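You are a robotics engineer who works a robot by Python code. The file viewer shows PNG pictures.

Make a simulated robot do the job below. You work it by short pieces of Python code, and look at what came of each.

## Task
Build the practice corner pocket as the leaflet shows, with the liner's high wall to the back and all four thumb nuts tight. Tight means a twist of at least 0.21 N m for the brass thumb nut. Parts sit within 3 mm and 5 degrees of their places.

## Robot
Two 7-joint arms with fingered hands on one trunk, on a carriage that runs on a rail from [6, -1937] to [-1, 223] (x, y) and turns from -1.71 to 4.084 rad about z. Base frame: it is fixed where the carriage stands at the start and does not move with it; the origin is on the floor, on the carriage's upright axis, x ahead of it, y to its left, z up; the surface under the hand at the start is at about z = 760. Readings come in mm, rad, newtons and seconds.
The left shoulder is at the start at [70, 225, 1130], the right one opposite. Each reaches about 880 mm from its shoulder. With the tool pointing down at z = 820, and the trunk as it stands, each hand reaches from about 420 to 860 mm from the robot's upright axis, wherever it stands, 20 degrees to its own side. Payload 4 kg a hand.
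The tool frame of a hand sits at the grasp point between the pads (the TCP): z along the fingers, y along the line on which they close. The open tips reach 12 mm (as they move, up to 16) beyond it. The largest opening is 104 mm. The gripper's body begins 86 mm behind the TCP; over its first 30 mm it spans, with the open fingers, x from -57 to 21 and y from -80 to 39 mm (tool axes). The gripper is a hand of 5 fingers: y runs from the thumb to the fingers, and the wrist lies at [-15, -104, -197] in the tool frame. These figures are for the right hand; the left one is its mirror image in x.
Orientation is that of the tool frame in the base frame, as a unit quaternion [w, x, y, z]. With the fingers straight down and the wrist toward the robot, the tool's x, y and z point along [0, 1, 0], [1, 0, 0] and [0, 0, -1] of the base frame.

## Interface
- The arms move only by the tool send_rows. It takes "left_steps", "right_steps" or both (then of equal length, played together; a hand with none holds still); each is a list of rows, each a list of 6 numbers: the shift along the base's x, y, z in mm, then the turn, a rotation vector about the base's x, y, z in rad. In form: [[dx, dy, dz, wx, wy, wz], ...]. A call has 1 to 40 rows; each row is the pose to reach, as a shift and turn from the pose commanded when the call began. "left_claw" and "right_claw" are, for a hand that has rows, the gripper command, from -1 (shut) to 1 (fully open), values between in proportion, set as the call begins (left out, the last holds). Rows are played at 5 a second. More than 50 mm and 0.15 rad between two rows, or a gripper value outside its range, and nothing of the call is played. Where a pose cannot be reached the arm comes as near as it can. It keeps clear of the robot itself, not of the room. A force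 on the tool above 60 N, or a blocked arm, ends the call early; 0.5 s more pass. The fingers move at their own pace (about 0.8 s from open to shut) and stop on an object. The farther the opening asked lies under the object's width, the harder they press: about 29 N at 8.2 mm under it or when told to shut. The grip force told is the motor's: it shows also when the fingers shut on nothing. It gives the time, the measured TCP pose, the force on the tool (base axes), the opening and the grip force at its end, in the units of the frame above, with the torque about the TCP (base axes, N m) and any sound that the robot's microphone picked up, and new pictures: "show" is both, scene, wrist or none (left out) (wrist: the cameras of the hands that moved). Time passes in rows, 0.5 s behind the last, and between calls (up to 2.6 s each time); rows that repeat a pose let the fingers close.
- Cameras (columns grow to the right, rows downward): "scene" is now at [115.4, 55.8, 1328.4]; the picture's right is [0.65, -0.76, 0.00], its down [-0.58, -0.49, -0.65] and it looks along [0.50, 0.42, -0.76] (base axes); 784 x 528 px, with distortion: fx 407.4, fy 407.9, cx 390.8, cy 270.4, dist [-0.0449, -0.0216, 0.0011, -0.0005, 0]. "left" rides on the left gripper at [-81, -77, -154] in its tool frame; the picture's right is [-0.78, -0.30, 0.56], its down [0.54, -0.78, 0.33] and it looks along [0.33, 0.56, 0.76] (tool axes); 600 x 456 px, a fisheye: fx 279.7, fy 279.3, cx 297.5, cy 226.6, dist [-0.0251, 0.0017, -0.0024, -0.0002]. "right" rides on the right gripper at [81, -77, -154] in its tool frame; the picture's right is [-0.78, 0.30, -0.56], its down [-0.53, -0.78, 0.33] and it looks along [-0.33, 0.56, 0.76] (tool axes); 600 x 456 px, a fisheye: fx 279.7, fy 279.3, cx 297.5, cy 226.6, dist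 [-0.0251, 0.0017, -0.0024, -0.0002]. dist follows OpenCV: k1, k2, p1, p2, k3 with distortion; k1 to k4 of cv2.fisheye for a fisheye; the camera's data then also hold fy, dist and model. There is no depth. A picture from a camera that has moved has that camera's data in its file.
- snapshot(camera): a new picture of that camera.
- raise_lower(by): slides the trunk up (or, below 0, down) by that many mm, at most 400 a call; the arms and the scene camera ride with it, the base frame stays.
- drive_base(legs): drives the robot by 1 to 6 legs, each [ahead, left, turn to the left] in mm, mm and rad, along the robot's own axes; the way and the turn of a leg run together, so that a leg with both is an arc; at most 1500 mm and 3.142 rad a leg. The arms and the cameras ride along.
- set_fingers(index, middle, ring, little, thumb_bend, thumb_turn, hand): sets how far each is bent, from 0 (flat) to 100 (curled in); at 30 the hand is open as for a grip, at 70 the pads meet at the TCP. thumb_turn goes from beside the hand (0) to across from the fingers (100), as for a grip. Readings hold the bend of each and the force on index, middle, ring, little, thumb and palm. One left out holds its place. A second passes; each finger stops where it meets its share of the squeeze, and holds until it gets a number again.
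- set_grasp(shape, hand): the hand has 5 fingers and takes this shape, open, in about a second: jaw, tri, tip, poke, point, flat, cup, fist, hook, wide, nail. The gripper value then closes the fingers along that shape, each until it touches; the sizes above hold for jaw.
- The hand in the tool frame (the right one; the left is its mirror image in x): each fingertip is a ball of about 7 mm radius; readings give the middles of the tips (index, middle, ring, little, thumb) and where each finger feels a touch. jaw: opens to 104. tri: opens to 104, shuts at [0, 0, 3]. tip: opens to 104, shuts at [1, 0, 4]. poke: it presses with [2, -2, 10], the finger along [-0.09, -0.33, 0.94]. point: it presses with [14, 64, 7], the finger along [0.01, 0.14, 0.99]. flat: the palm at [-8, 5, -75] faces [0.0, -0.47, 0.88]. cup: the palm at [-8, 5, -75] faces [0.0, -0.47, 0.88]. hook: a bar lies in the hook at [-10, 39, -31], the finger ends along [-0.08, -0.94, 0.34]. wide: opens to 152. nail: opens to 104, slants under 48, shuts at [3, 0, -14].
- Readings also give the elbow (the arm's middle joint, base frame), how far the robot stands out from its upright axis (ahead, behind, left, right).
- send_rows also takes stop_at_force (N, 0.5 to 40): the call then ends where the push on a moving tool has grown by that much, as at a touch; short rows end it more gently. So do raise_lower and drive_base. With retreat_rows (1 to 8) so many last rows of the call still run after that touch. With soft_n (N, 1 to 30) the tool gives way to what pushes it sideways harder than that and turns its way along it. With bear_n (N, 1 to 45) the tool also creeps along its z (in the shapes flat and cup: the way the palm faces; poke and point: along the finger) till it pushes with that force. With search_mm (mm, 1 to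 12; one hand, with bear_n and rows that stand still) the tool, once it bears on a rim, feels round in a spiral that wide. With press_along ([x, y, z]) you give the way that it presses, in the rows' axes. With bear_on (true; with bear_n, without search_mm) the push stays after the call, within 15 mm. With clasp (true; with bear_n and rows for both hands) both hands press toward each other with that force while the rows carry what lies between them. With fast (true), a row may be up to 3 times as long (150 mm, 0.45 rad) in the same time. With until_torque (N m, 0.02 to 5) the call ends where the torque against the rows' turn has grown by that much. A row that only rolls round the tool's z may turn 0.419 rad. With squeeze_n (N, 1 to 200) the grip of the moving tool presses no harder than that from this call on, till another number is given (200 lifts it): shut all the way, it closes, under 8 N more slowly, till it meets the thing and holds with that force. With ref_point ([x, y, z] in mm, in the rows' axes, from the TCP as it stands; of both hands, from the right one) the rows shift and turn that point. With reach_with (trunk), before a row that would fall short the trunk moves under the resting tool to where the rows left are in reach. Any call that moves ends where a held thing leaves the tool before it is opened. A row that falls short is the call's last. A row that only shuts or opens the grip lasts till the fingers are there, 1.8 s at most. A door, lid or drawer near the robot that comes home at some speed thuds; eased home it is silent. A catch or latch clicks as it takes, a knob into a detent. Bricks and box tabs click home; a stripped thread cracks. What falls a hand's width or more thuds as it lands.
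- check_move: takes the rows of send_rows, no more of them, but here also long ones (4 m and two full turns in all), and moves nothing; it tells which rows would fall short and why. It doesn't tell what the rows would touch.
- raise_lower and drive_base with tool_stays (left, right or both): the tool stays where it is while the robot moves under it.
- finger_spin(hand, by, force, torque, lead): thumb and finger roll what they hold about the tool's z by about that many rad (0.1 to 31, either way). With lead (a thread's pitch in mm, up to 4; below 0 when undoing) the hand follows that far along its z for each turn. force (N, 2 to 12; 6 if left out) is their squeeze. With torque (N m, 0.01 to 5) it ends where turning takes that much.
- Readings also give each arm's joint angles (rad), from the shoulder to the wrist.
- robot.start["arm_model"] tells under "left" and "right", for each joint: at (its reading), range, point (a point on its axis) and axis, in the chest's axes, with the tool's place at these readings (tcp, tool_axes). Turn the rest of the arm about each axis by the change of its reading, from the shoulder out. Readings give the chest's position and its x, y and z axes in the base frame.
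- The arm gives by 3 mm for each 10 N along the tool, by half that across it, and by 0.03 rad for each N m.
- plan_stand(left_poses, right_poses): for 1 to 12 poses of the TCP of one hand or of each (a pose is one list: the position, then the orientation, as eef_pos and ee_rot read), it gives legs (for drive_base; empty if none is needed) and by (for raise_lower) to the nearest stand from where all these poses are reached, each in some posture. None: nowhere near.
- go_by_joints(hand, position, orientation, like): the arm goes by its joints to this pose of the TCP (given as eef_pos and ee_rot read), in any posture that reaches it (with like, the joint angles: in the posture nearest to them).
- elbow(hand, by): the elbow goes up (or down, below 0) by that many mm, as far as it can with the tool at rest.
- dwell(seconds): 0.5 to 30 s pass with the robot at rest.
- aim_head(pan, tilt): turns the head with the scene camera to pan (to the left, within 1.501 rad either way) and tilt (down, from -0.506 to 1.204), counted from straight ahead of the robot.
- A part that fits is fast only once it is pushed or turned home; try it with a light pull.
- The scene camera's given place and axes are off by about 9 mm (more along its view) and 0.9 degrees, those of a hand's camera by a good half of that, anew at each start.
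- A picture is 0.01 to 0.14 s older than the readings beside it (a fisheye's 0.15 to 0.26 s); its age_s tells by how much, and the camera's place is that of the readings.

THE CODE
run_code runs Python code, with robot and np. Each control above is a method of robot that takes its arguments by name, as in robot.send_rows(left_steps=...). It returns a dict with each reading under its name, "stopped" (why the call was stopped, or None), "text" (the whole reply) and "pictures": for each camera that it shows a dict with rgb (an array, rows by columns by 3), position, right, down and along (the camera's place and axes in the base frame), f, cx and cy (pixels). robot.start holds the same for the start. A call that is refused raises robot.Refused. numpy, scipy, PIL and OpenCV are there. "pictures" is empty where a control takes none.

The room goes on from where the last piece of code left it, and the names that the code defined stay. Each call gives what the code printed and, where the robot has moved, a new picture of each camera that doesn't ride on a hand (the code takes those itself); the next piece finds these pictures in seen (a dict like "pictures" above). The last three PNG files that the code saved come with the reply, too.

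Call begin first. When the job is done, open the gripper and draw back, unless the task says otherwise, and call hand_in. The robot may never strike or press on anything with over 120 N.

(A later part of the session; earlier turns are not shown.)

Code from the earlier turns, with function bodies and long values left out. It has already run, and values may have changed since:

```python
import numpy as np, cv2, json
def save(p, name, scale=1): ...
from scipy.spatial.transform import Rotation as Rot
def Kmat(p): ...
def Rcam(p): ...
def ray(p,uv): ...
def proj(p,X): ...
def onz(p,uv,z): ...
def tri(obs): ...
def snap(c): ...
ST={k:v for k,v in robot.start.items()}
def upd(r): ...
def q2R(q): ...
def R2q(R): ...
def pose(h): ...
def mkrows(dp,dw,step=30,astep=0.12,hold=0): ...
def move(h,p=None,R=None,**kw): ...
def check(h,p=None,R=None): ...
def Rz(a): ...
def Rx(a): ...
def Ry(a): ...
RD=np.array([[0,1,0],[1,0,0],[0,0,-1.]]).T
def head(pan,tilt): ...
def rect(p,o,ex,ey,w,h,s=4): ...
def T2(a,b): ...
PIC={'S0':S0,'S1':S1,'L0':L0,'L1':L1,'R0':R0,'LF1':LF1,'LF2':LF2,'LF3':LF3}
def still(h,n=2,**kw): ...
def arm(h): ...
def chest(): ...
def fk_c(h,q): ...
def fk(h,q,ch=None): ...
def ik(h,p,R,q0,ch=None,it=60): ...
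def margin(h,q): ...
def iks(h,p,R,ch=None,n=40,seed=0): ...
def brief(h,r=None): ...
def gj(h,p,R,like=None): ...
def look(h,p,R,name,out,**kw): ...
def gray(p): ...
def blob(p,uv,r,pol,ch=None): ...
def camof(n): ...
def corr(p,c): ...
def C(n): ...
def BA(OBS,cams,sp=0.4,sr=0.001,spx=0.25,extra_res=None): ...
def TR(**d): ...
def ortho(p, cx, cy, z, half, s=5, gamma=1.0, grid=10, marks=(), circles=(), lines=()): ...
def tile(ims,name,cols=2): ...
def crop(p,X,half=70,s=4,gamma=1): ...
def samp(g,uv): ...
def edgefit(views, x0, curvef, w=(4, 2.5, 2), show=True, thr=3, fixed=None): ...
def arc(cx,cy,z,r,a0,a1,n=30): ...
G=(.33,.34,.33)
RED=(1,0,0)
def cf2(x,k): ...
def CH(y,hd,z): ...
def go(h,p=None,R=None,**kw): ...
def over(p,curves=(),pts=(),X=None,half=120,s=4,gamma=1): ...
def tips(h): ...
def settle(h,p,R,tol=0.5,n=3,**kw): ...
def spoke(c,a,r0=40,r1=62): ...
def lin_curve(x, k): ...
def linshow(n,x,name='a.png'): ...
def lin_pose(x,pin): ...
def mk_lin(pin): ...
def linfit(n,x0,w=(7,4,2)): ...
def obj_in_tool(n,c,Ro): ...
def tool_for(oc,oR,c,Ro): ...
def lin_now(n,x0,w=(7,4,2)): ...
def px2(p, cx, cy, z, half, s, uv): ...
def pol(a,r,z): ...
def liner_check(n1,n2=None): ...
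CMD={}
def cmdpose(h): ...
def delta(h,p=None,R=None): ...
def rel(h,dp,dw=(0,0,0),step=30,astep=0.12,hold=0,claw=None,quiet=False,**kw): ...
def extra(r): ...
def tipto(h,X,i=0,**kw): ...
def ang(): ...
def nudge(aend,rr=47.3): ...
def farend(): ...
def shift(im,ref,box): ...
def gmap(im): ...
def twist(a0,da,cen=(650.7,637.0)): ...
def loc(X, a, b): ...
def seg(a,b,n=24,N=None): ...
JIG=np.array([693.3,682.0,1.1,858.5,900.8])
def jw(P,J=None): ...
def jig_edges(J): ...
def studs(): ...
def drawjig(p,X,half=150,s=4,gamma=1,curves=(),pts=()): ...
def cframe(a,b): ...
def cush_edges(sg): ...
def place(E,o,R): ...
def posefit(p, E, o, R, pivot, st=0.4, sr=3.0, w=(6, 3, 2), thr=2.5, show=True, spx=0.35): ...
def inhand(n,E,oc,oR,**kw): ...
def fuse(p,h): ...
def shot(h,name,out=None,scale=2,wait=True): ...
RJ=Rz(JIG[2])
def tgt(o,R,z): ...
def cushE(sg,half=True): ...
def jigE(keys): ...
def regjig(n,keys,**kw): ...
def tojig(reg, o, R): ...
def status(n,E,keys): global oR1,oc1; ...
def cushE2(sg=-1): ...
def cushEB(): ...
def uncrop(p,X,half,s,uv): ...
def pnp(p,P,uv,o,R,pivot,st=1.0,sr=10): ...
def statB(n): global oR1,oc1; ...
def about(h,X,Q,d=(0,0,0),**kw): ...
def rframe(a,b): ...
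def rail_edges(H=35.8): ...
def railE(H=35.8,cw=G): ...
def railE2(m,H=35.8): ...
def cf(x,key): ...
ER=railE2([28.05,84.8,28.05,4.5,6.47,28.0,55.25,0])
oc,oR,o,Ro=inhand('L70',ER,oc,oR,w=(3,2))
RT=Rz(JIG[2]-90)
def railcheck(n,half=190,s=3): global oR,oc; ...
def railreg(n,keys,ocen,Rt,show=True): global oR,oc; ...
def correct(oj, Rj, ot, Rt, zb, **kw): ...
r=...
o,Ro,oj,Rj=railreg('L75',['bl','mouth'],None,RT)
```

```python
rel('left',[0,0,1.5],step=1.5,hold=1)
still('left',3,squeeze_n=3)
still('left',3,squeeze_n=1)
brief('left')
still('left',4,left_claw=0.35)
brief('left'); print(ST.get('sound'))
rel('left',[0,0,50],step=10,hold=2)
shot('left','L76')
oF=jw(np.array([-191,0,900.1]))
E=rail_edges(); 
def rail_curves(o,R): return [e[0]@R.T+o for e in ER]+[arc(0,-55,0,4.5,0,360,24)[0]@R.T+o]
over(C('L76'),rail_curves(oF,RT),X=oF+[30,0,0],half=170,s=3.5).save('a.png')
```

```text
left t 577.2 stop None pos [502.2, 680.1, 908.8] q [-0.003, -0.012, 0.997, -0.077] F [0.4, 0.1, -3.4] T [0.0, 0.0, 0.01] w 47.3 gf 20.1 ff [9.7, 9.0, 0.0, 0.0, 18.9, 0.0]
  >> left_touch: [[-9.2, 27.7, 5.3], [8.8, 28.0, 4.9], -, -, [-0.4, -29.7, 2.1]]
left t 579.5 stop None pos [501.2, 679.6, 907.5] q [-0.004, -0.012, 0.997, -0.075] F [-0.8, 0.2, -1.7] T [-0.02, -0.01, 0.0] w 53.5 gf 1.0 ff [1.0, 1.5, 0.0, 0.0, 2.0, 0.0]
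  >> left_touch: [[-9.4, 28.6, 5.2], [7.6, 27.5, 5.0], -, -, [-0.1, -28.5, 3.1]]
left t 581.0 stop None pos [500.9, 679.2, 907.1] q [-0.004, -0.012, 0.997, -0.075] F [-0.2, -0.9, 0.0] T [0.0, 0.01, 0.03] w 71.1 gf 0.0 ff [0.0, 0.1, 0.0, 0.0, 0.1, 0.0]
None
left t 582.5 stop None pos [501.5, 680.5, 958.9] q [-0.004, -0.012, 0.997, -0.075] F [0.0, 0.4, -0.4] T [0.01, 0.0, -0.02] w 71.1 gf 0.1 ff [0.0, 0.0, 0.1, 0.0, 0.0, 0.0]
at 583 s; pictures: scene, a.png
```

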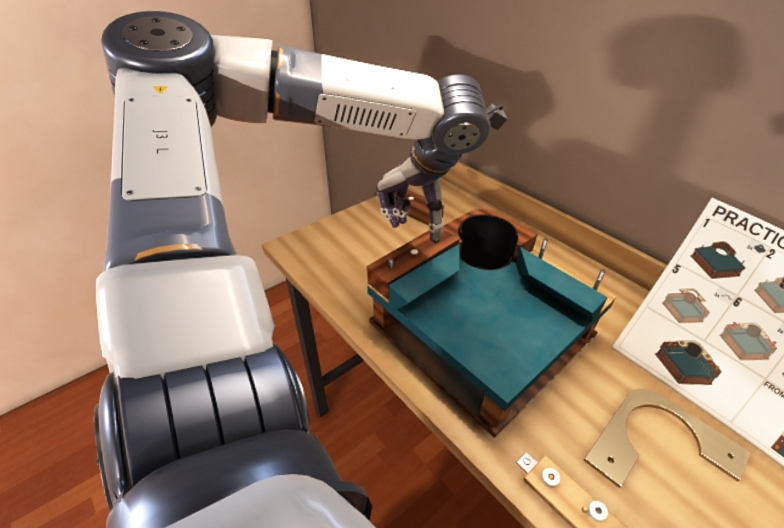

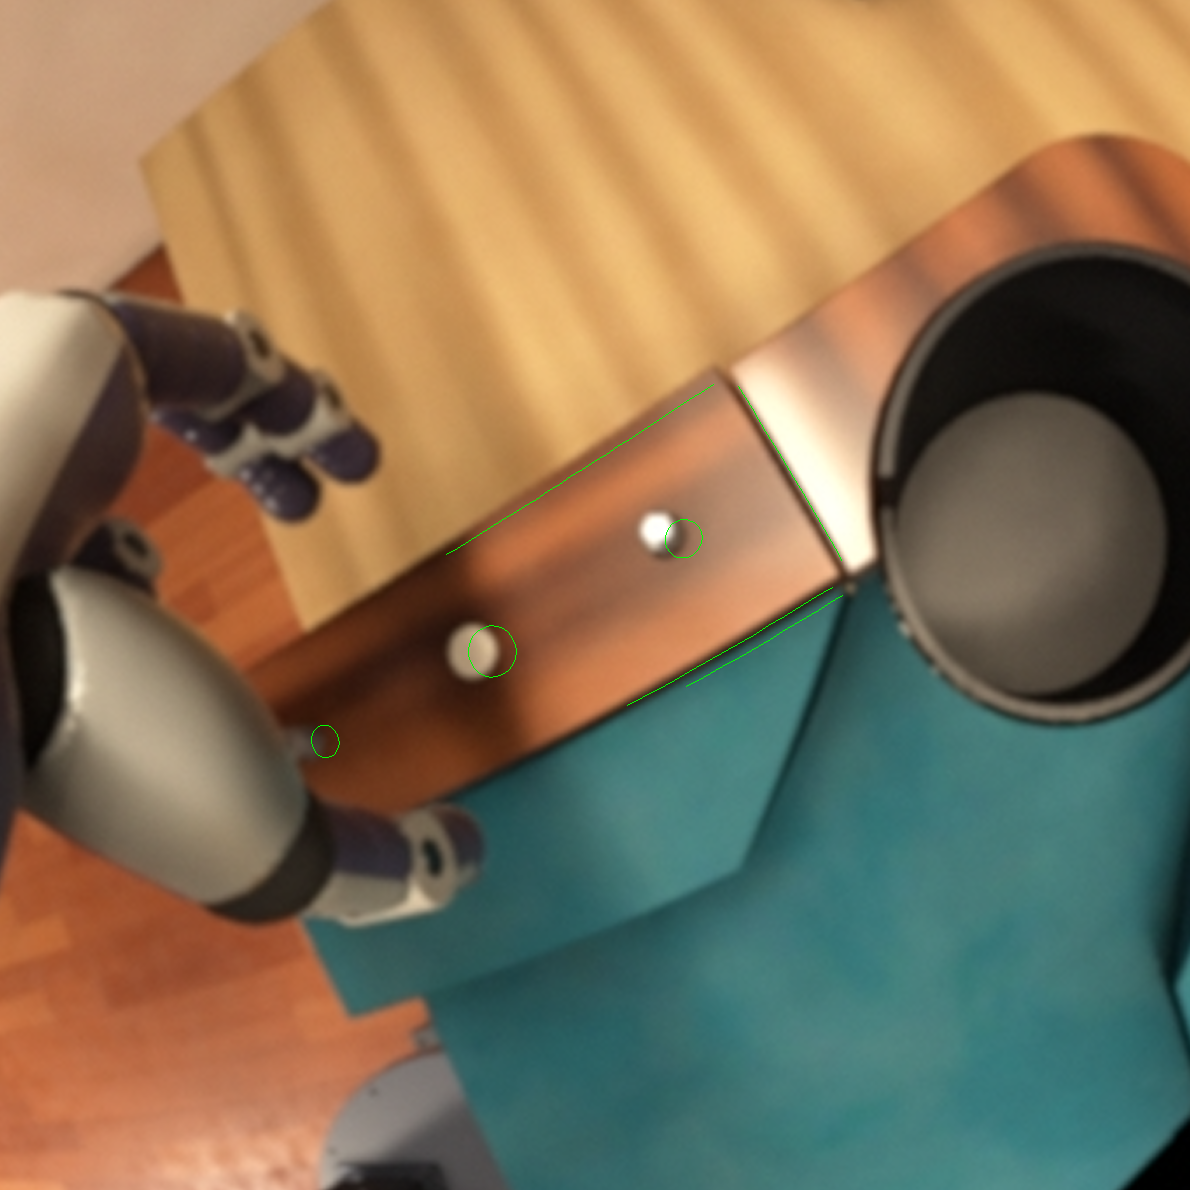

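```python
shot('left','L77')
Ef=[ER[0],ER[1],ER[4],ER[5]]
for n in ('L76','L77'):
    o1,R1_=posefit(C(n),Ef,oF+[0,0,10],RT,oF,st=[0.7,0.7,10],sr=3,w=(5,3,2)); print(o1.round(1))
go('left',np.array([430,640,1020.]),Rz(70)@RD,hold=2)
shot('left','L78')
tile([over(C(n),rail_curves(o1,R1_),X=oF+[10,0,0],half=130,s=3) for n in ('L77','L78')],'a.png',2)
p=shot('scene','S10'); crop(p,oF,half=70,s=8).save('b.png')
```

```text
posefit [ 0.54 -0.94  2.15 -4.1  -1.84  0.01] [(24, 0.1), (16, 0.01), (24, -0.03), (14, -0.05)]
[502.6 678.1 912.2]
posefit [ 0.55 -0.88  2.33 -4.22 -1.99 -0.09] [(24, 0.06), (16, -0.03), (24, 0.04), (14, -0.05)]
[502.5 678.2 912.4]
left t 585.3 stop None pos [429.8, 639.2, 1019.6] q [0.0, 0.174, 0.985, 0.003] F [-0.3, 0.5, 0.1] T [-0.01, 0.03, 0.01] w 71.1 gf 0.1 ff [0.0, 0.0, 0.0, 0.0, 0.0, 0.1]
  elbow [132.2, 746.6, 1245.7] q [0.335, 1.941, -0.195, 2.288, 1.34, -1.724, 1.963] chest [-0.0, 220.9, 1125.6]
at 586 s; pictures: scene, a.png, b.png
```

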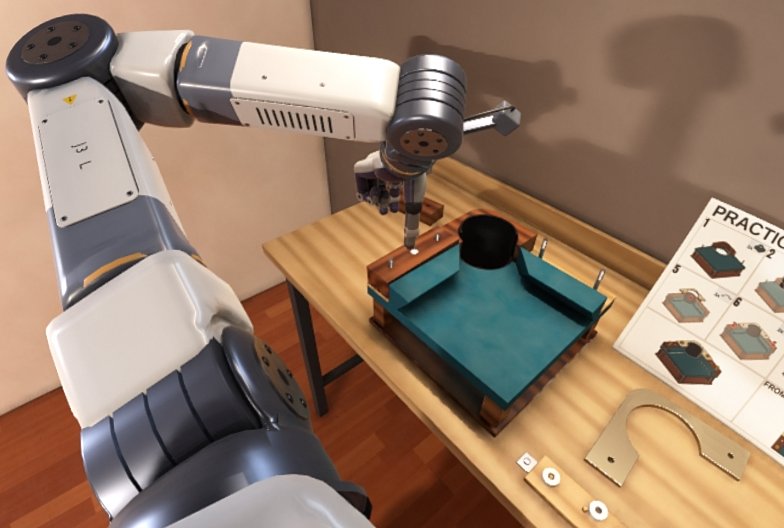

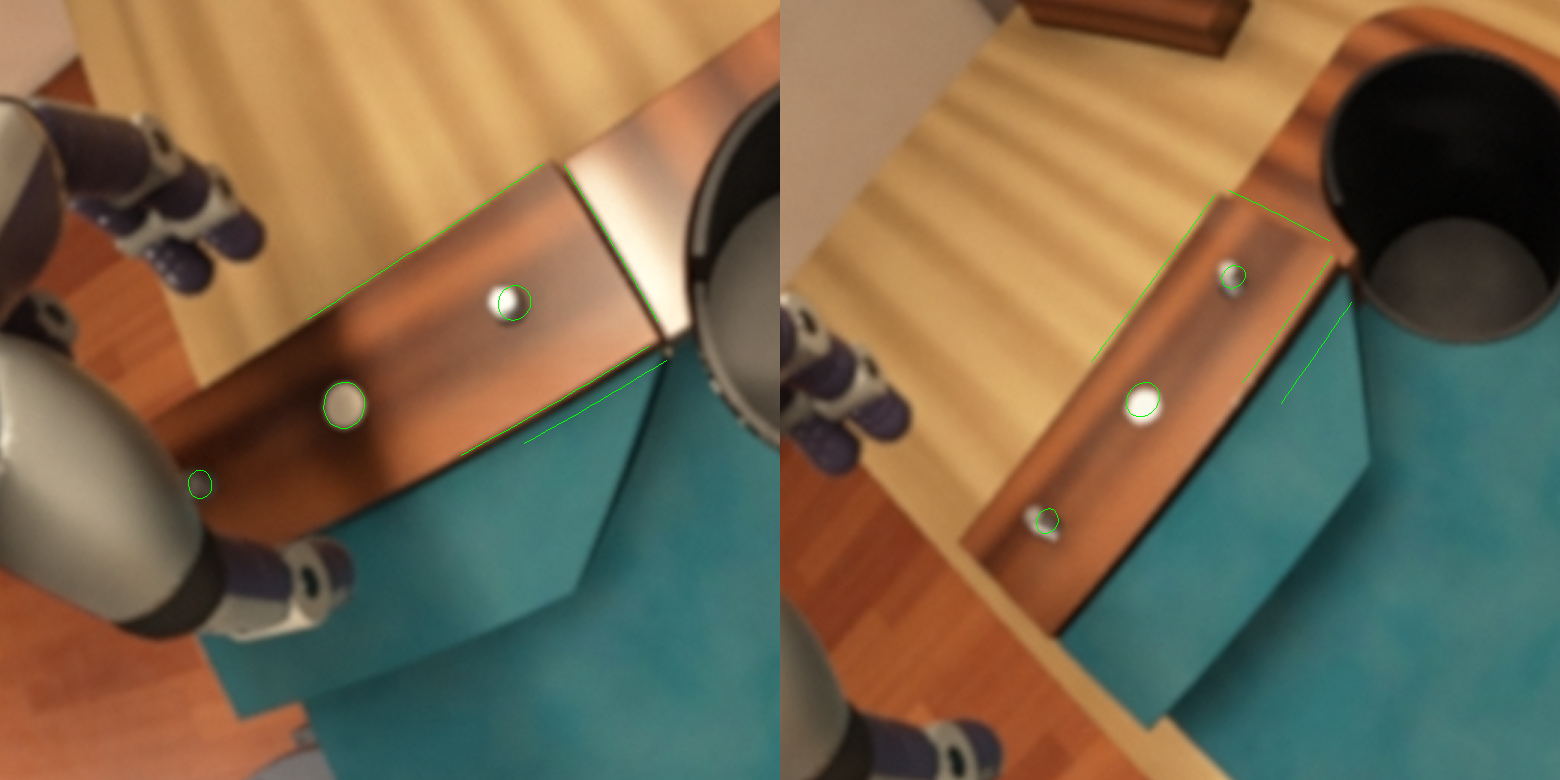

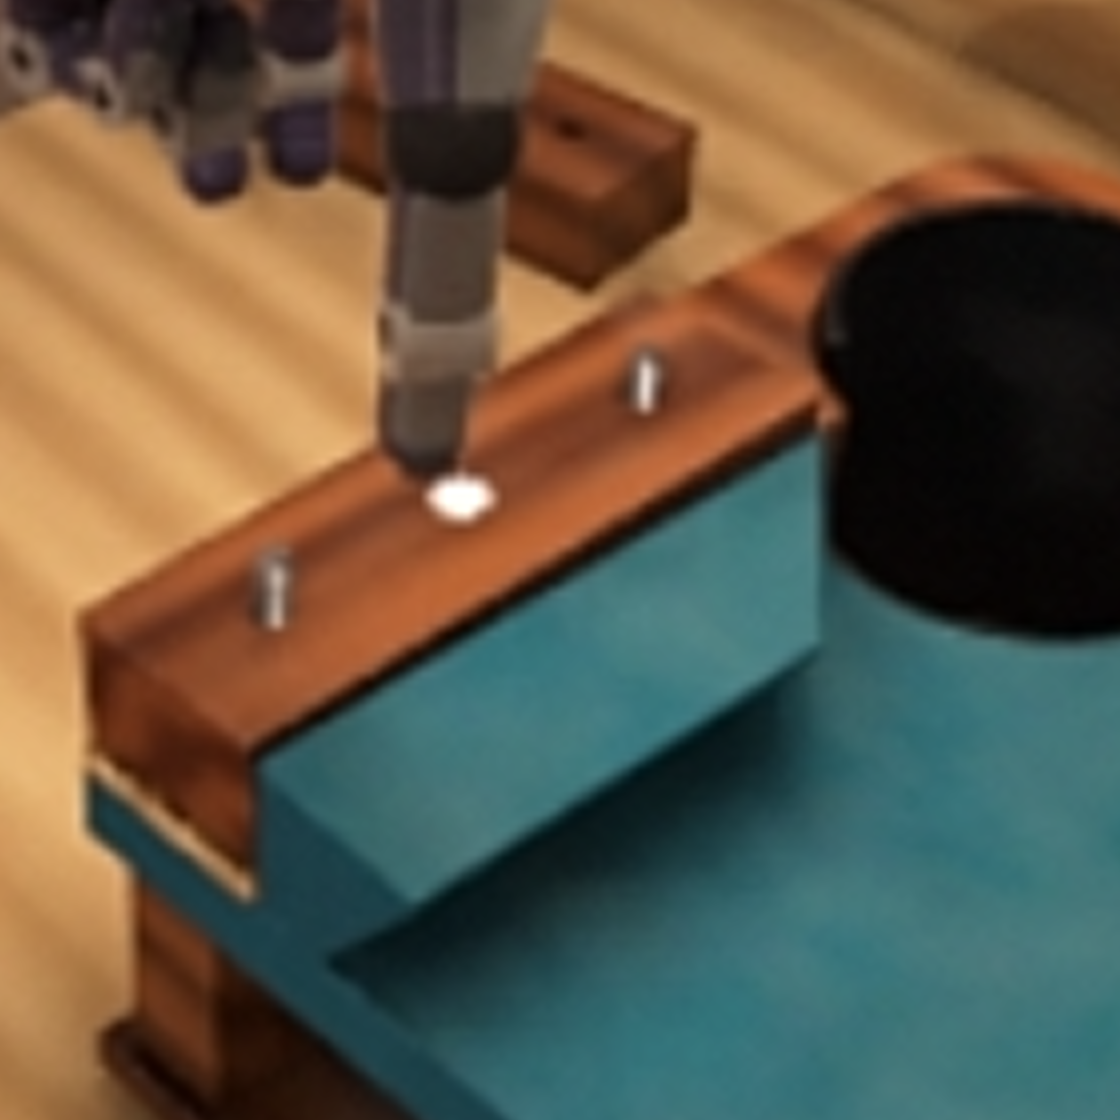

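```python
uv={n:blob(PIC[n],proj(C(n),o1)[0],7,1,2) for n in ('L77','L78')}; print(uv)
def tri2(uv):
    A=np.zeros((3,3)); b=np.zeros(3); rs=[]
    for n,u in uv.items():
        c_=C(n); d=np.asarray(ray(c_,u)).reshape(-1)[-3:]; d=d/np.linalg.norm(d); M=np.eye(3)-np.outer(d,d); A+=M; b+=M@c_['position']
    X=np.linalg.solve(A,b); return X,{n:(proj(C(n),X)[0]-u).round(2) for n,u in uv.items()}
print(tri2(uv), oF)
for n in ('L77','L78'):
    reg=regjig(n,['bl','mouth']); 
tile([over(C(n),[e[0]@RT.T+oF for e in rail_edges().values()],X=oF+[10,0,0],half=130,s=3) for n in ('L77','L78')],'a.png',2)
```

```text
{'L77': array([324.048, 289.511]), 'L78': array([374.77 , 229.849])}
(array([501.   , 679.027, 907.842]), {'L77': array([0.21, 0.12]), 'L78': array([-0.19, -0.03])}) [502.335 678.333 900.1  ]
posefit [-1.29  0.39  1.39  0.03  0.07 -0.03] [(20, -0.04), (24, -0.04)]
posefit [-0.73 -0.15  0.79  0.01  0.02  0.01] [(20, -0.04), (24, -0.06)]
at 586 s; pictures: a.png
```

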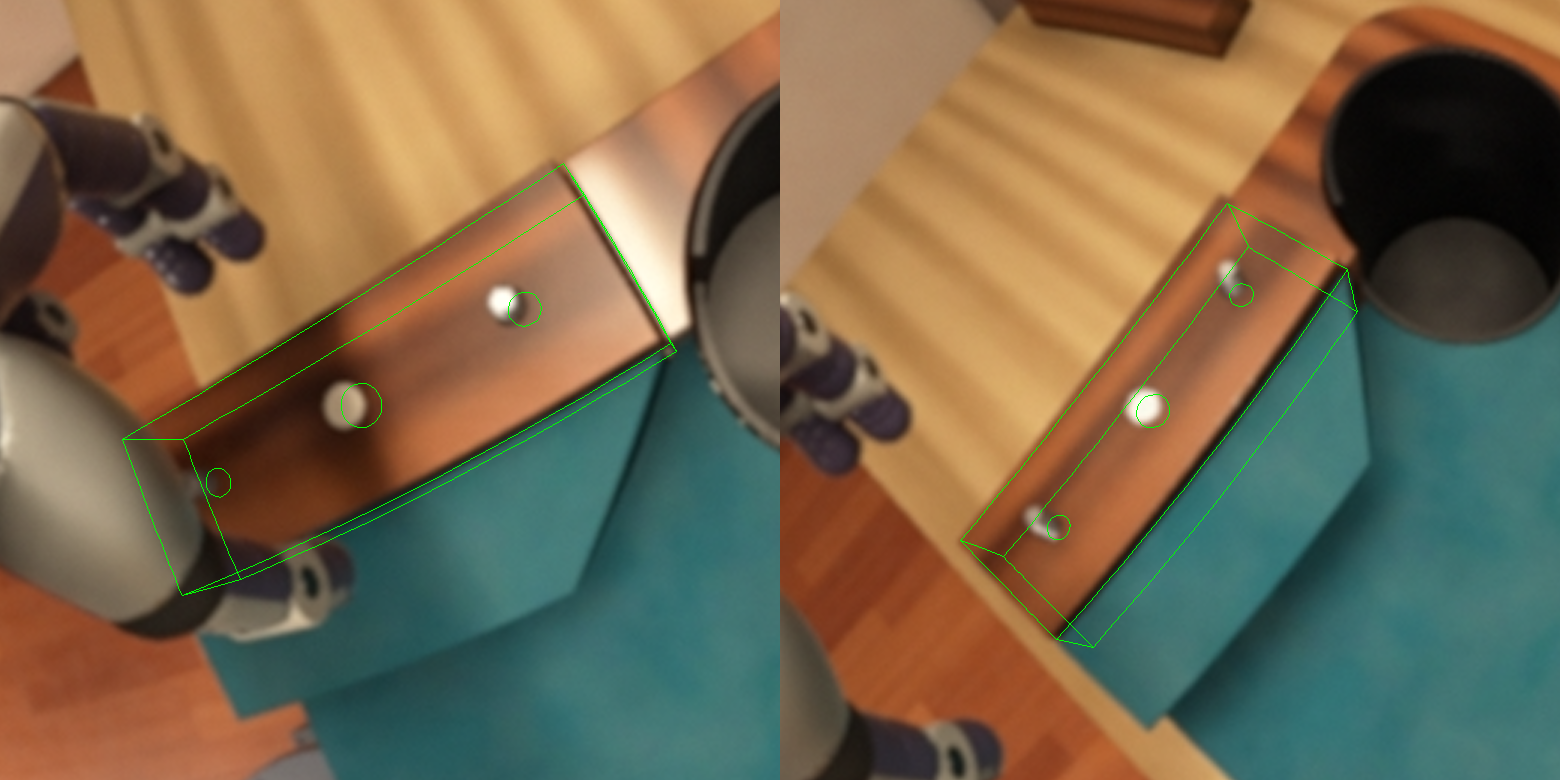

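```python
Ef2=[seg([-28,-80,0],[-28,80,0],30,[-1,0,0])+(0,G),seg([28,-80,0],[28,80,0],30,[1,0,0])+(-1,RED),seg([-24,-84.8,0],[24,-84.8,0],16,[0,-1,0])+(-1,RED),ER[4]]
o1,R1_=posefit(C('L78'),Ef2,np.array([501,679,907.5]),RT,np.array([501,679,907.5]),st=0.5,sr=3,w=(4,3,2)); print(o1.round(1))
o2,R2_=posefit(C('L77'),Ef,np.array([501,679,907.5]),RT,np.array([501,679,907.5]),st=0.3,sr=3,w=(4,3,2)); print(o2.round(1))
tile([over(C(n),[e[0]@R1_.T+o1 for e in Ef2+ER],X=oF+[10,0,0],half=130,s=3) for n in ('L77','L78')],'a.png',2)
```

```text
posefit [ 0.15 -0.63 -0.1  -0.25 -1.85  0.17] [(30, 0.1), (30, -0.18), (0, None), (24, -0.18)]
[501.1 678.4 907.4]
posefit [ 1.3  -0.57  3.69 -3.17 -1.83 -0.15] [(24, 0.09), (16, -0.26), (24, 0.0), (14, -0.09)]
[502.3 678.4 911.2]
at 586 s; pictures: a.png
```

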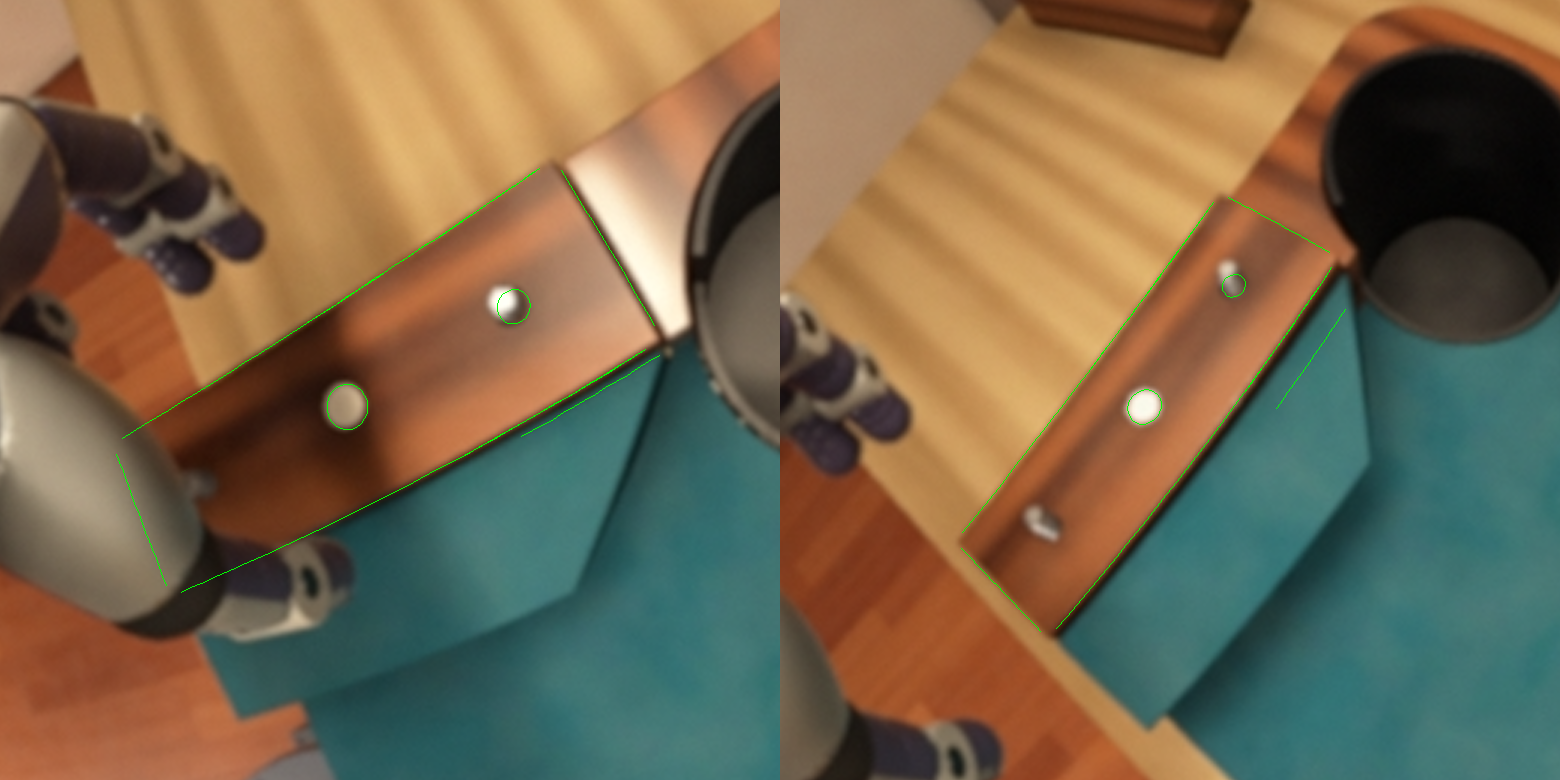

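```python
upd(robot.set_grasp(shape='poke',hand='left')); print(tips('left'))
Rp=Rz(80)@RD
def poke_at(X,R): return np.asarray(X,float)-R@np.array([-2,-2,10.])
go('left',poke_at([574,679.7,960],Rp),Rp,step=25)
go('left',poke_at([574,679.7,922],Rp),Rp,step=10,hold=2)
print(tips('left'))
shot('left','L79','a.png')
```

```text
[[ 434.114  644.43  1014.217]
 [ 420.216  637.683 1064.106]
 [ 404.032  641.394 1071.543]
 [ 389.783  643.144 1074.369]
 [ 440.084  635.608 1058.872]]
left t 589.5 stop None pos [572.0, 679.1, 969.3] q [-0.003, 0.088, 0.996, 0.001] F [-0.3, -0.4, -0.2] T [0.01, -0.01, 0.0] w 0.1 gf 0.1 ff [0.1, 0.0, 0.0, 0.0, 0.0, 0.0]
  elbow [259.8, 698.4, 1268.8] q [-0.56, 2.114, 0.314, 1.719, 1.384, -1.464, 2.004] chest [-0.1, 220.9, 1125.6]
left t 590.8 stop None pos [571.7, 681.1, 931.8] q [-0.003, 0.087, 0.996, 0.001] F [-0.5, -0.5, -0.3] T [0.0, 0.0, 0.02] w 0.1 gf 0.1 ff [0.0, 0.1, 0.0, 0.0, 0.0, 0.0]
  elbow [275.0, 696.8, 1259.0] q [-0.646, 2.11, 0.309, 1.726, 1.344, -1.401, 2.066] chest [0.1, 220.8, 1125.6]
[[573.936 679.493 928.683]
 [562.547 678.783 978.448]
 [546.639 678.12  986.439]
 [534.206 678.165 994.111]
 [576.914 676.974 972.46 ]]
at 591 s; pictures: scene, a.png
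```

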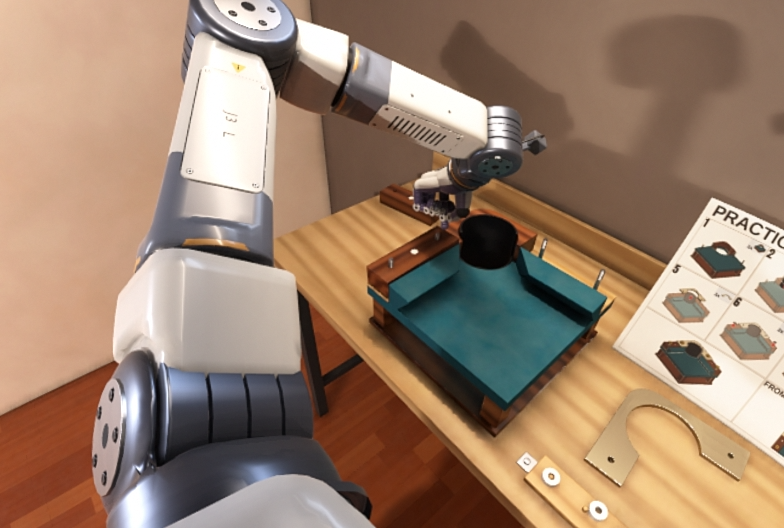

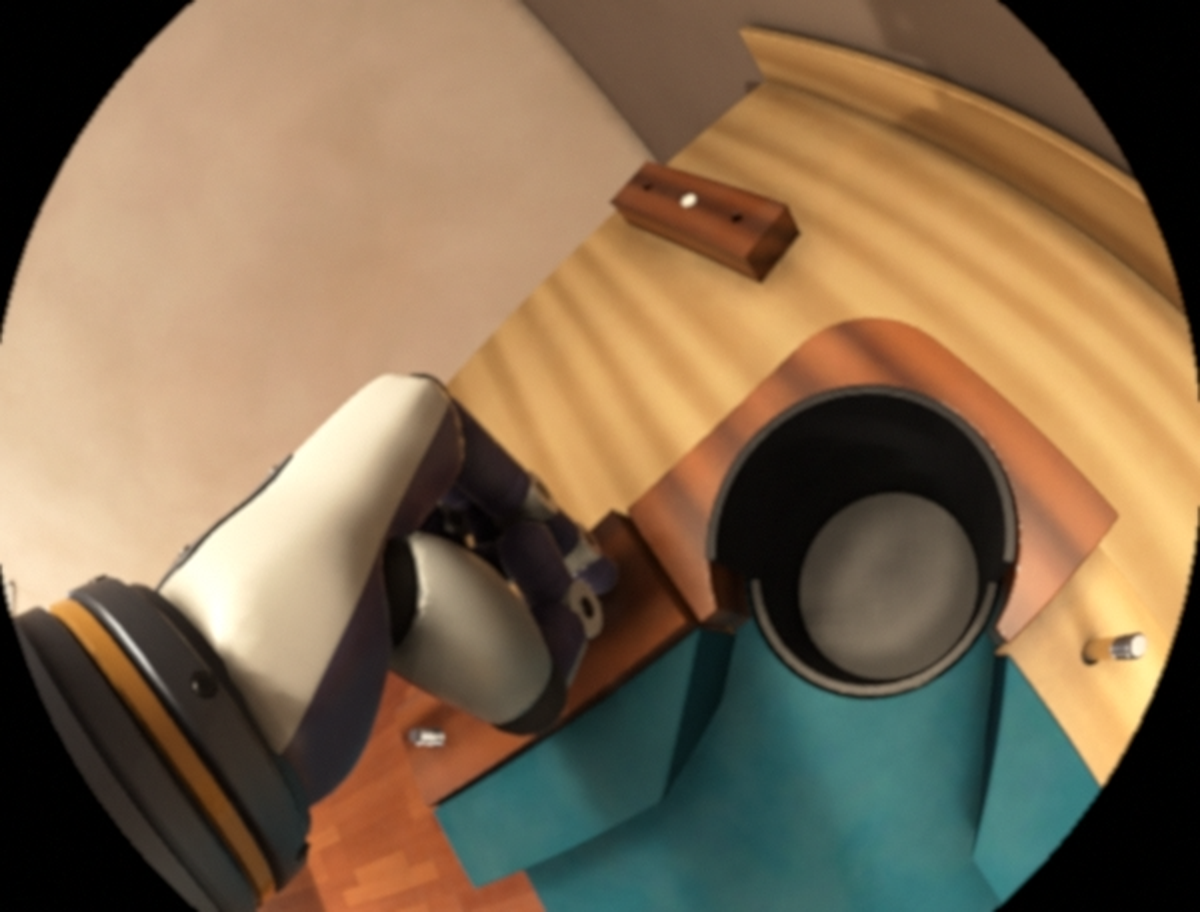

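```python
r=rel('left',[0,0,-24],step=1.5,stop_at_force=6); print(tips('left')[0], r.get('sound'))
shot('left','L80','a.png'); print(ST['left_mean force'])
```

```text
left t 595.2 stop stopped in row 16 (left hand): the force on the tool changed by as much as was asked; the commanded pose now lies on the row's line, as far along as the tool got pos [572.3, 681.6, 912.6] q [-0.003, 0.088, 0.996, 0.001] F [-0.9, -1.3, 2.1] T [0.02, -0.01, -0.03] w 0.1 gf 0.0 ff [2.0, 0.0, 0.1, 0.1, 0.0, 0.0]
  >> left_touch: [[-5.4, 4.0, 11.9], -, -, -, -] | stopped in row 16 (left hand): the force on the tool changed by as much as was asked; the commanded pose now lies on the row's line, as far along as the tool got
[574.952 682.351 909.286] None
[0.19, -0.62, 2.43]
at 596 s; pictures: scene, a.png
```

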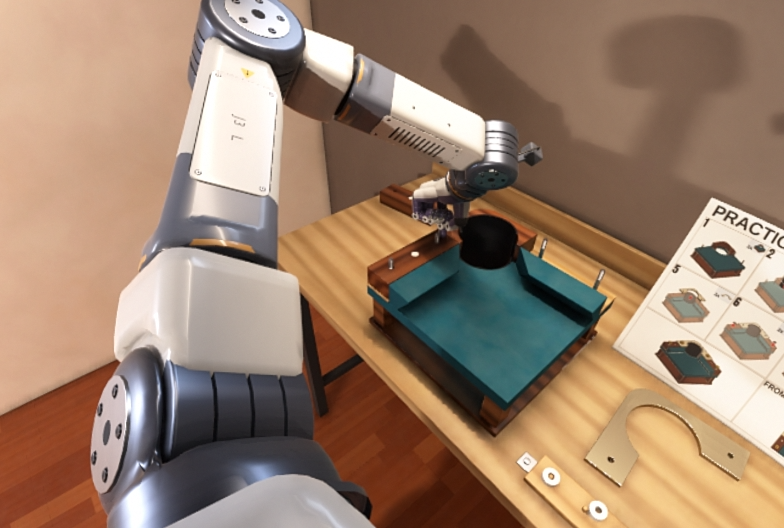

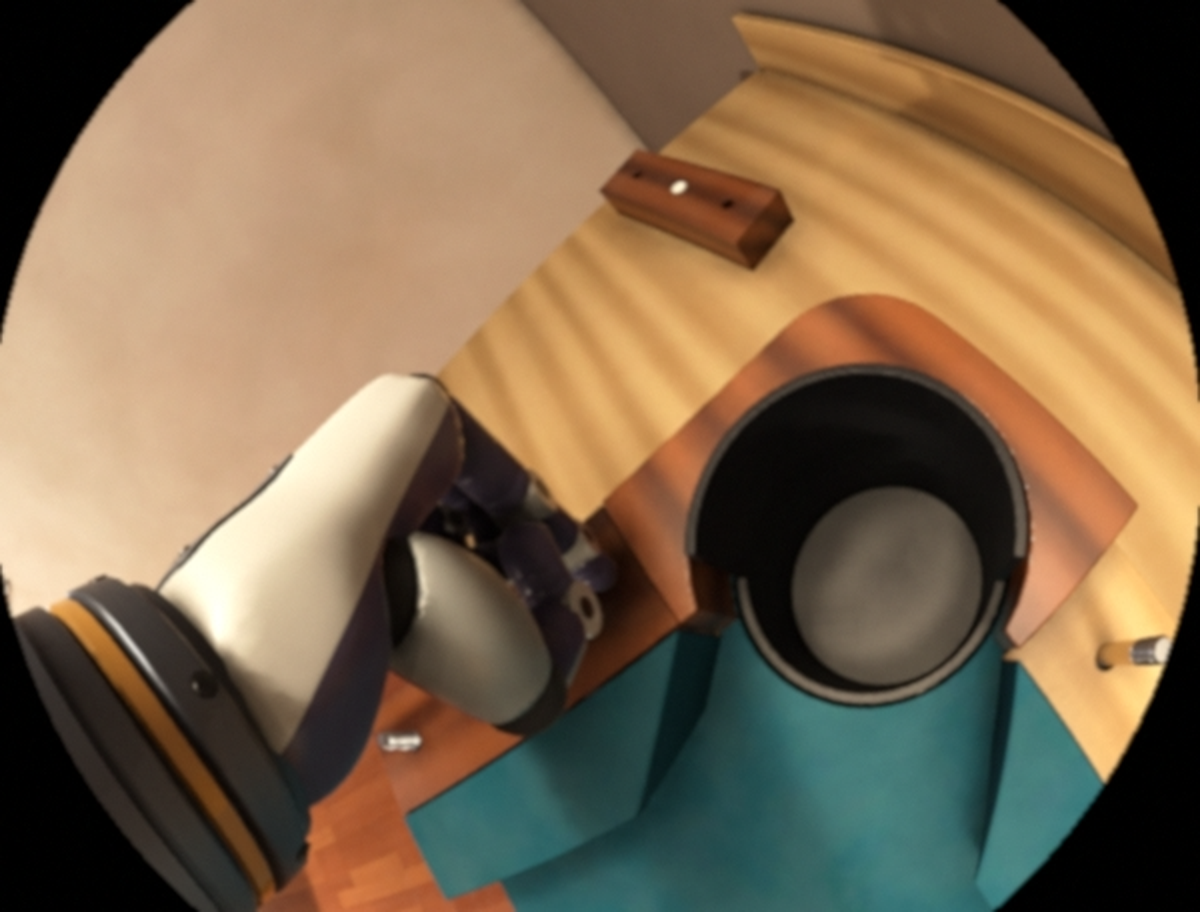

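```python
def touch(X,R,zs=925,depth=26,F=5,h='left'):
    p,_=pose(h); q=poke_at([X[0],X[1],zs+8],R)
    move(h,np.array([p[0],p[1],q[2]]),step=15,quiet=True)
    move(h,q,R,step=30,quiet=True)
    move(h,poke_at([X[0],X[1],908],R),R,step=10,quiet=True,stop_at_force=F)
    r=rel(h,[0,0,-12],step=1.5,stop_at_force=F,quiet=True); upd(robot.dwell(seconds=0.5))
    print(X,'tip',tips(h)[0].round(1),'tcp z',pose(h)[0][2].round(1),'F',ST[h+'_mean force'],bool(r['stopped']))
touch([502,678.3],Rp); touch([430,677],Rp); touch([598,699],Rp)
rel('left',[0,0,60],step=20)
go('left',np.array([450,650,1010.]),Rz(70)@RD,hold=2)
shot('left','L81')
over(C('L81'),[e[0]@RT.T+oF for e in Ef2+ER[:2]+ER[3:]],X=oF+[30,0,0],half=130,s=4).save('a.png')
```

```text
[502, 678.3] tip [502.7 678.7 911.4] tcp z 913.4 F [-0.21, -0.18, 0.25] True
[430, 677] tip [428.4 677.8 909.8] tcp z 913.2 F [0.21, -0.63, 1.79] True
[598, 699] tip [598.9 700.9 910.1] tcp z 913.2 F [0.0, -0.28, 0.93] True
left t 615.0 stop None pos [597.8, 701.7, 971.6] q [-0.003, 0.086, 0.996, -0.001] F [0.2, 0.6, 0.0] T [0.02, -0.01, 0.01] w 0.1 gf 0.0 ff [0.1, 0.1, 0.1, 0.1, 0.1, 0.0]
left t 616.8 stop None pos [450.7, 650.6, 1009.4] q [0.001, 0.172, 0.985, 0.0] F [-0.7, 0.2, -0.4] T [0.01, 0.02, -0.02] w 0.1 gf 0.0 ff [0.1, 0.0, 0.1, 0.0, 0.0, 0.1]
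  elbow [147.4, 753.8, 1232.6] q [0.267, 1.883, -0.161, 2.217, 1.278, -1.723, 1.929] chest [0.8, 221.9, 1126.8]
at 617 s; pictures: scene, a.png
```

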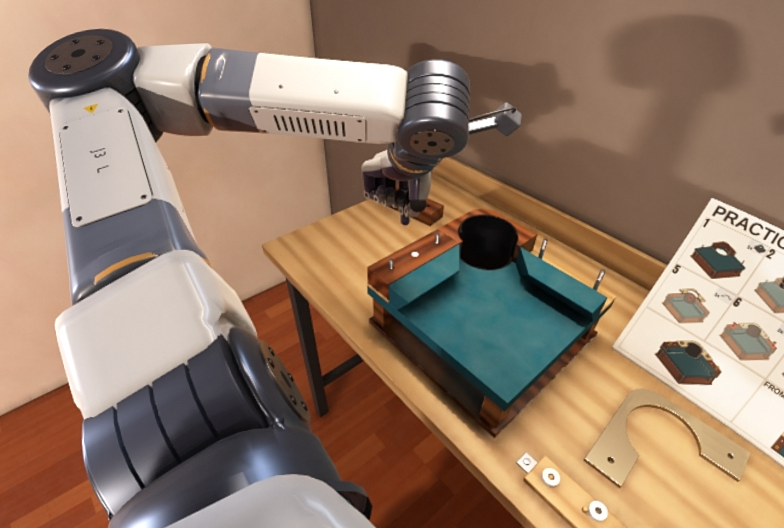

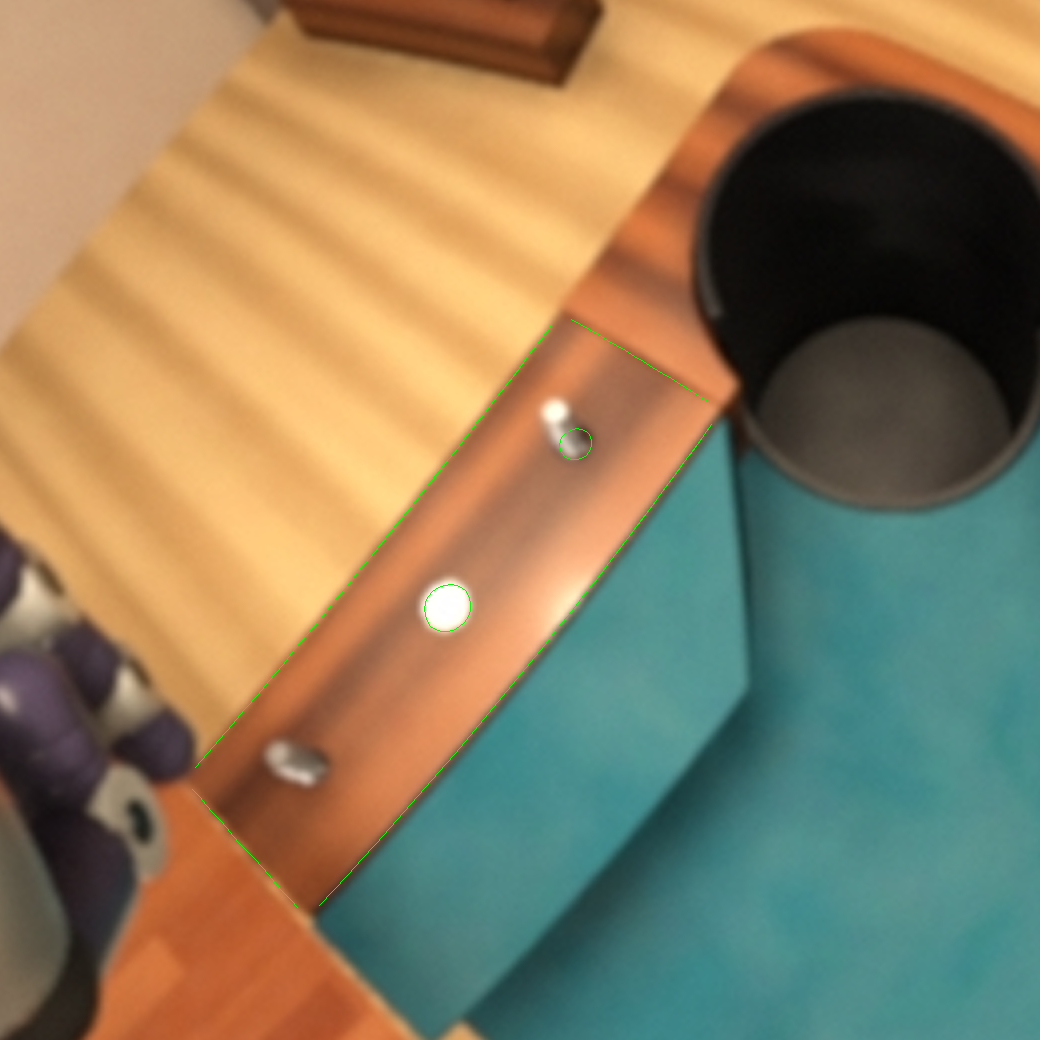

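```python
def point_at(X,R): return np.asarray(X,float)-R@np.array([-14,64,7.])
def Rt(yaw,tau=0,sig=0): return Rz(yaw)@Ry(-tau)@Rx(sig)@RD
for z in (1126,1050):
  for nm,X,RR in [('start',[746,940,796],Rt(45,6)),('end',[590,875,796],Rt(35,0))]:
    s=iks('left',point_at(X,RR),RR,CH(222,-0.5,z))
    print(z,nm,[(round(m,2),q.round(2).tolist(),np.round(e).tolist()) for m,q,e in s[:3]])
print(pose('right')[0])
```

```text
1126 start [(np.float64(0.72), [0.88, 0.86, 1.62, 0.75, -0.62, -0.87, -0.44], [438.0, 546.0, 993.0]), (np.float64(0.72), [0.8, 0.85, 1.54, 0.75, -0.52, -0.9, -0.38], [429.0, 550.0, 982.0]), (np.float64(0.72), [1.05, 0.87, 1.78, 0.75, -0.83, -0.79, -0.56], [453.0, 541.0, 1021.0])]
1126 end [(np.float64(0.69), [1.17, 0.71, 1.88, 1.5, -0.66, -1.28, -1.26], [478.0, 485.0, 1024.0]), (np.float64(0.65), [1.33, 0.75, 1.91, 1.5, -0.76, -1.19, -1.37], [486.0, 492.0, 1063.0]), (np.float64(0.64), [-0.33, 0.64, 1.35, 1.5, 0.53, -1.37, -0.03], [203.0, 617.0, 879.0])]
1050 start [(np.float64(0.84), [1.26, 0.86, 1.63, 0.87, -0.92, -0.91, -0.59], [470.0, 530.0, 986.0]), (np.float64(0.84), [0.57, 0.94, 1.17, 0.87, -0.16, -1.15, -0.13], [399.0, 585.0, 898.0]), (np.float64(0.84), [1.07, 0.86, 1.5, 0.87, -0.71, -1.01, -0.48], [457.0, 537.0, 953.0])]
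1050 end [(np.float64(0.82), [1.95, 0.8, 1.75, 1.56, 2.0, 0.98, 1.61], [475.0, 511.0, 1129.0]), (np.float64(0.66), [1.38, 0.73, 1.7, 1.56, -0.82, -1.35, -1.26], [490.0, 486.0, 1002.0]), (np.float64(0.62), [1.32, 0.73, 1.69, 1.56, -0.78, -1.39, -1.23], [488.0, 486.0, 987.0])]
[ 551.6  112.3 1079.8]
at 617 s; pictures: none, as the robot has not moved
```

```python
for z in (1126,):
  for nm,X,RR in [('above',[746,940,860],Rt(45,6)),('start',[746,940,796],Rt(45,6)),('end',[590,875,796],Rt(35,0))]:
    s=iks('left',point_at(X,RR),RR,CH(222,-0.5,z),n=80)
    s=[t for t in s if t[2][2]>1080 and t[0]>0.1]
    print(z,nm)
    for m,q,e in s[:8]: print('   ',round(m,2),q.round(2).tolist(),np.round(e).tolist())
```

```text
1126 above
    0.82 [0.47, 1.71, -1.13, 0.86, 1.63, -0.52, 0.71] [326.0, 686.0, 1156.0]
    0.82 [0.14, 1.74, -0.94, 0.86, 1.78, -0.46, 0.69] [335.0, 679.0, 1169.0]
    0.82 [0.56, 1.71, -1.19, 0.86, 1.6, -0.53, 0.71] [324.0, 688.0, 1153.0]
    0.82 [0.59, 1.7, -1.21, 0.86, 1.59, -0.54, 0.71] [323.0, 688.0, 1152.0]
    0.82 [0.38, 1.72, -1.07, 0.86, 1.66, -0.51, 0.7] [328.0, 685.0, 1159.0]
    0.79 [1.39, 0.88, 1.77, 0.86, -1.08, -0.81, -0.67] [473.0, 532.0, 1085.0]
    0.76 [-0.22, 1.8, -0.8, 0.86, 2.07, -0.36, 0.6] [353.0, 666.0, 1186.0]
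    0.72 [1.49, 0.89, 1.84, 0.86, -1.2, -0.74, -0.71] [474.0, 535.0, 1104.0]
1126 start
    0.72 [0.59, 1.59, -1.33, 0.75, 1.64, -0.42, 0.71] [342.0, 679.0, 1117.0]
    0.72 [-0.06, 1.59, -0.72, 0.75, 1.68, -0.41, 0.71] [344.0, 677.0, 1120.0]
    0.72 [0.61, 1.59, -1.35, 0.75, 1.64, -0.42, 0.71] [342.0, 679.0, 1117.0]
    0.72 [0.52, 1.59, -1.27, 0.75, 1.65, -0.42, 0.71] [342.0, 679.0, 1117.0]
    0.72 [0.47, 1.59, -1.22, 0.75, 1.65, -0.42, 0.71] [342.0, 679.0, 1117.0]
    0.58 [0.94, 1.59, -1.67, 0.76, -1.51, 0.43, -2.43] [341.0, 679.0, 1116.0]
    0.51 [-0.64, 1.43, 0.29, 0.75, -1.86, 0.58, -2.46] [321.0, 687.0, 1080.0]
    0.42 [1.44, 0.97, 2.15, 0.75, 1.8, 0.56, 2.38] [462.0, 555.0, 1091.0]
1126 end
    0.61 [2.04, 0.94, 1.96, 1.5, 2.04, 0.76, 1.39] [454.0, 554.0, 1203.0]
    0.6 [1.69, 0.85, 1.96, 1.5, 2.19, 0.97, 1.56] [481.0, 519.0, 1144.0]
    0.53 [2.44, 1.02, 1.9, 1.5, -1.22, -0.53, -1.92] [408.0, 597.0, 1245.0]
    0.53 [0.38, 2.04, -1.61, 1.5, 0.19, -0.03, 2.37] [274.0, 685.0, 1251.0]
    0.53 [0.39, 2.04, -1.62, 1.5, 0.31, -0.04, 2.25] [272.0, 685.0, 1250.0]
    0.53 [0.43, 2.04, -1.63, 1.5, 0.73, -0.05, 1.8] [267.0, 688.0, 1248.0]
    0.53 [0.45, 2.04, -1.64, 1.5, 0.84, -0.05, 1.68] [265.0, 689.0, 1247.0]
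    0.52 [0.51, 2.04, -1.66, 1.5, 1.07, -0.08, 1.42] [258.0, 693.0, 1244.0]
at 617 s; pictures: none, as the robot has not moved
```

```python
rel('left',[0,0,30],step=15,quiet=True)
r=upd(robot.drive_base(legs=[[0,0,-0.34]])); CMD['left']=pose('left'); CMD['right']=pose('right'); brief('left'); arm('left')
upd(robot.set_grasp(shape='point',hand='left'))
RR=Rt(45,6)
gj('left',point_at([680,850,1000],RR),RR,like=[0.8,1.7,-1.2,1.3,1.55,-0.9,0.71])
CMD['left']=pose('left')
go('left',point_at([746,940,880],RR),RR,hold=2)
head(1.3,0.6)
shot('left','L82','a.png'); print(tips('left'))
```

```text
left t 619.8 stop None pos [567.3, 479.2, 1039.3] q [0.002, 0.336, 0.942, 0.001] F [0.2, 0.8, -0.3] T [-0.03, -0.02, -0.01] w 0.1 gf 0.0 ff [0.0, 0.1, 0.1, 0.1, 0.1, 0.1]
  elbow [304.8, 668.0, 1259.1] q [0.257, 1.97, -0.105, 2.187, 1.372, -1.7, 1.895] chest [-0.6, 221.9, 1125.2]
left t 623.9 stop None pos [624.0, 814.2, 1000.5] q [0.019, 0.382, 0.923, 0.047] F [0.2, -0.3, 0.3] T [0.01, 0.03, -0.02] w 96.0 gf 0.1 ff [0.1, 0.1, 0.0, 0.1, 0.0, 0.0]
  elbow [208.5, 710.9, 1227.5] q [0.916, 2.094, -1.152, 1.524, 1.272, -0.935, 1.007] chest [0.9, 221.1, 1125.0]
left t 626.2 stop None pos [689.5, 901.1, 882.1] q [0.021, 0.381, 0.923, 0.048] F [-0.4, -0.1, -1.2] T [0.02, 0.0, 0.01] w 96.0 gf 0.1 ff [0.0, 0.1, 0.0, 0.0, 0.0, 0.1]
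  elbow [308.0, 696.5, 1148.8] q [0.92, 1.724, -1.368, 0.899, 1.45, -0.641, 0.71] chest [0.7, 221.2, 1125.0]
[[742.684 935.441 888.724]
 [673.352 897.835 938.844]
 [660.882 906.865 942.48 ]
 [651.665 916.047 947.178]
 [720.757 908.098 912.215]]
at 628 s; pictures: scene, a.png
```

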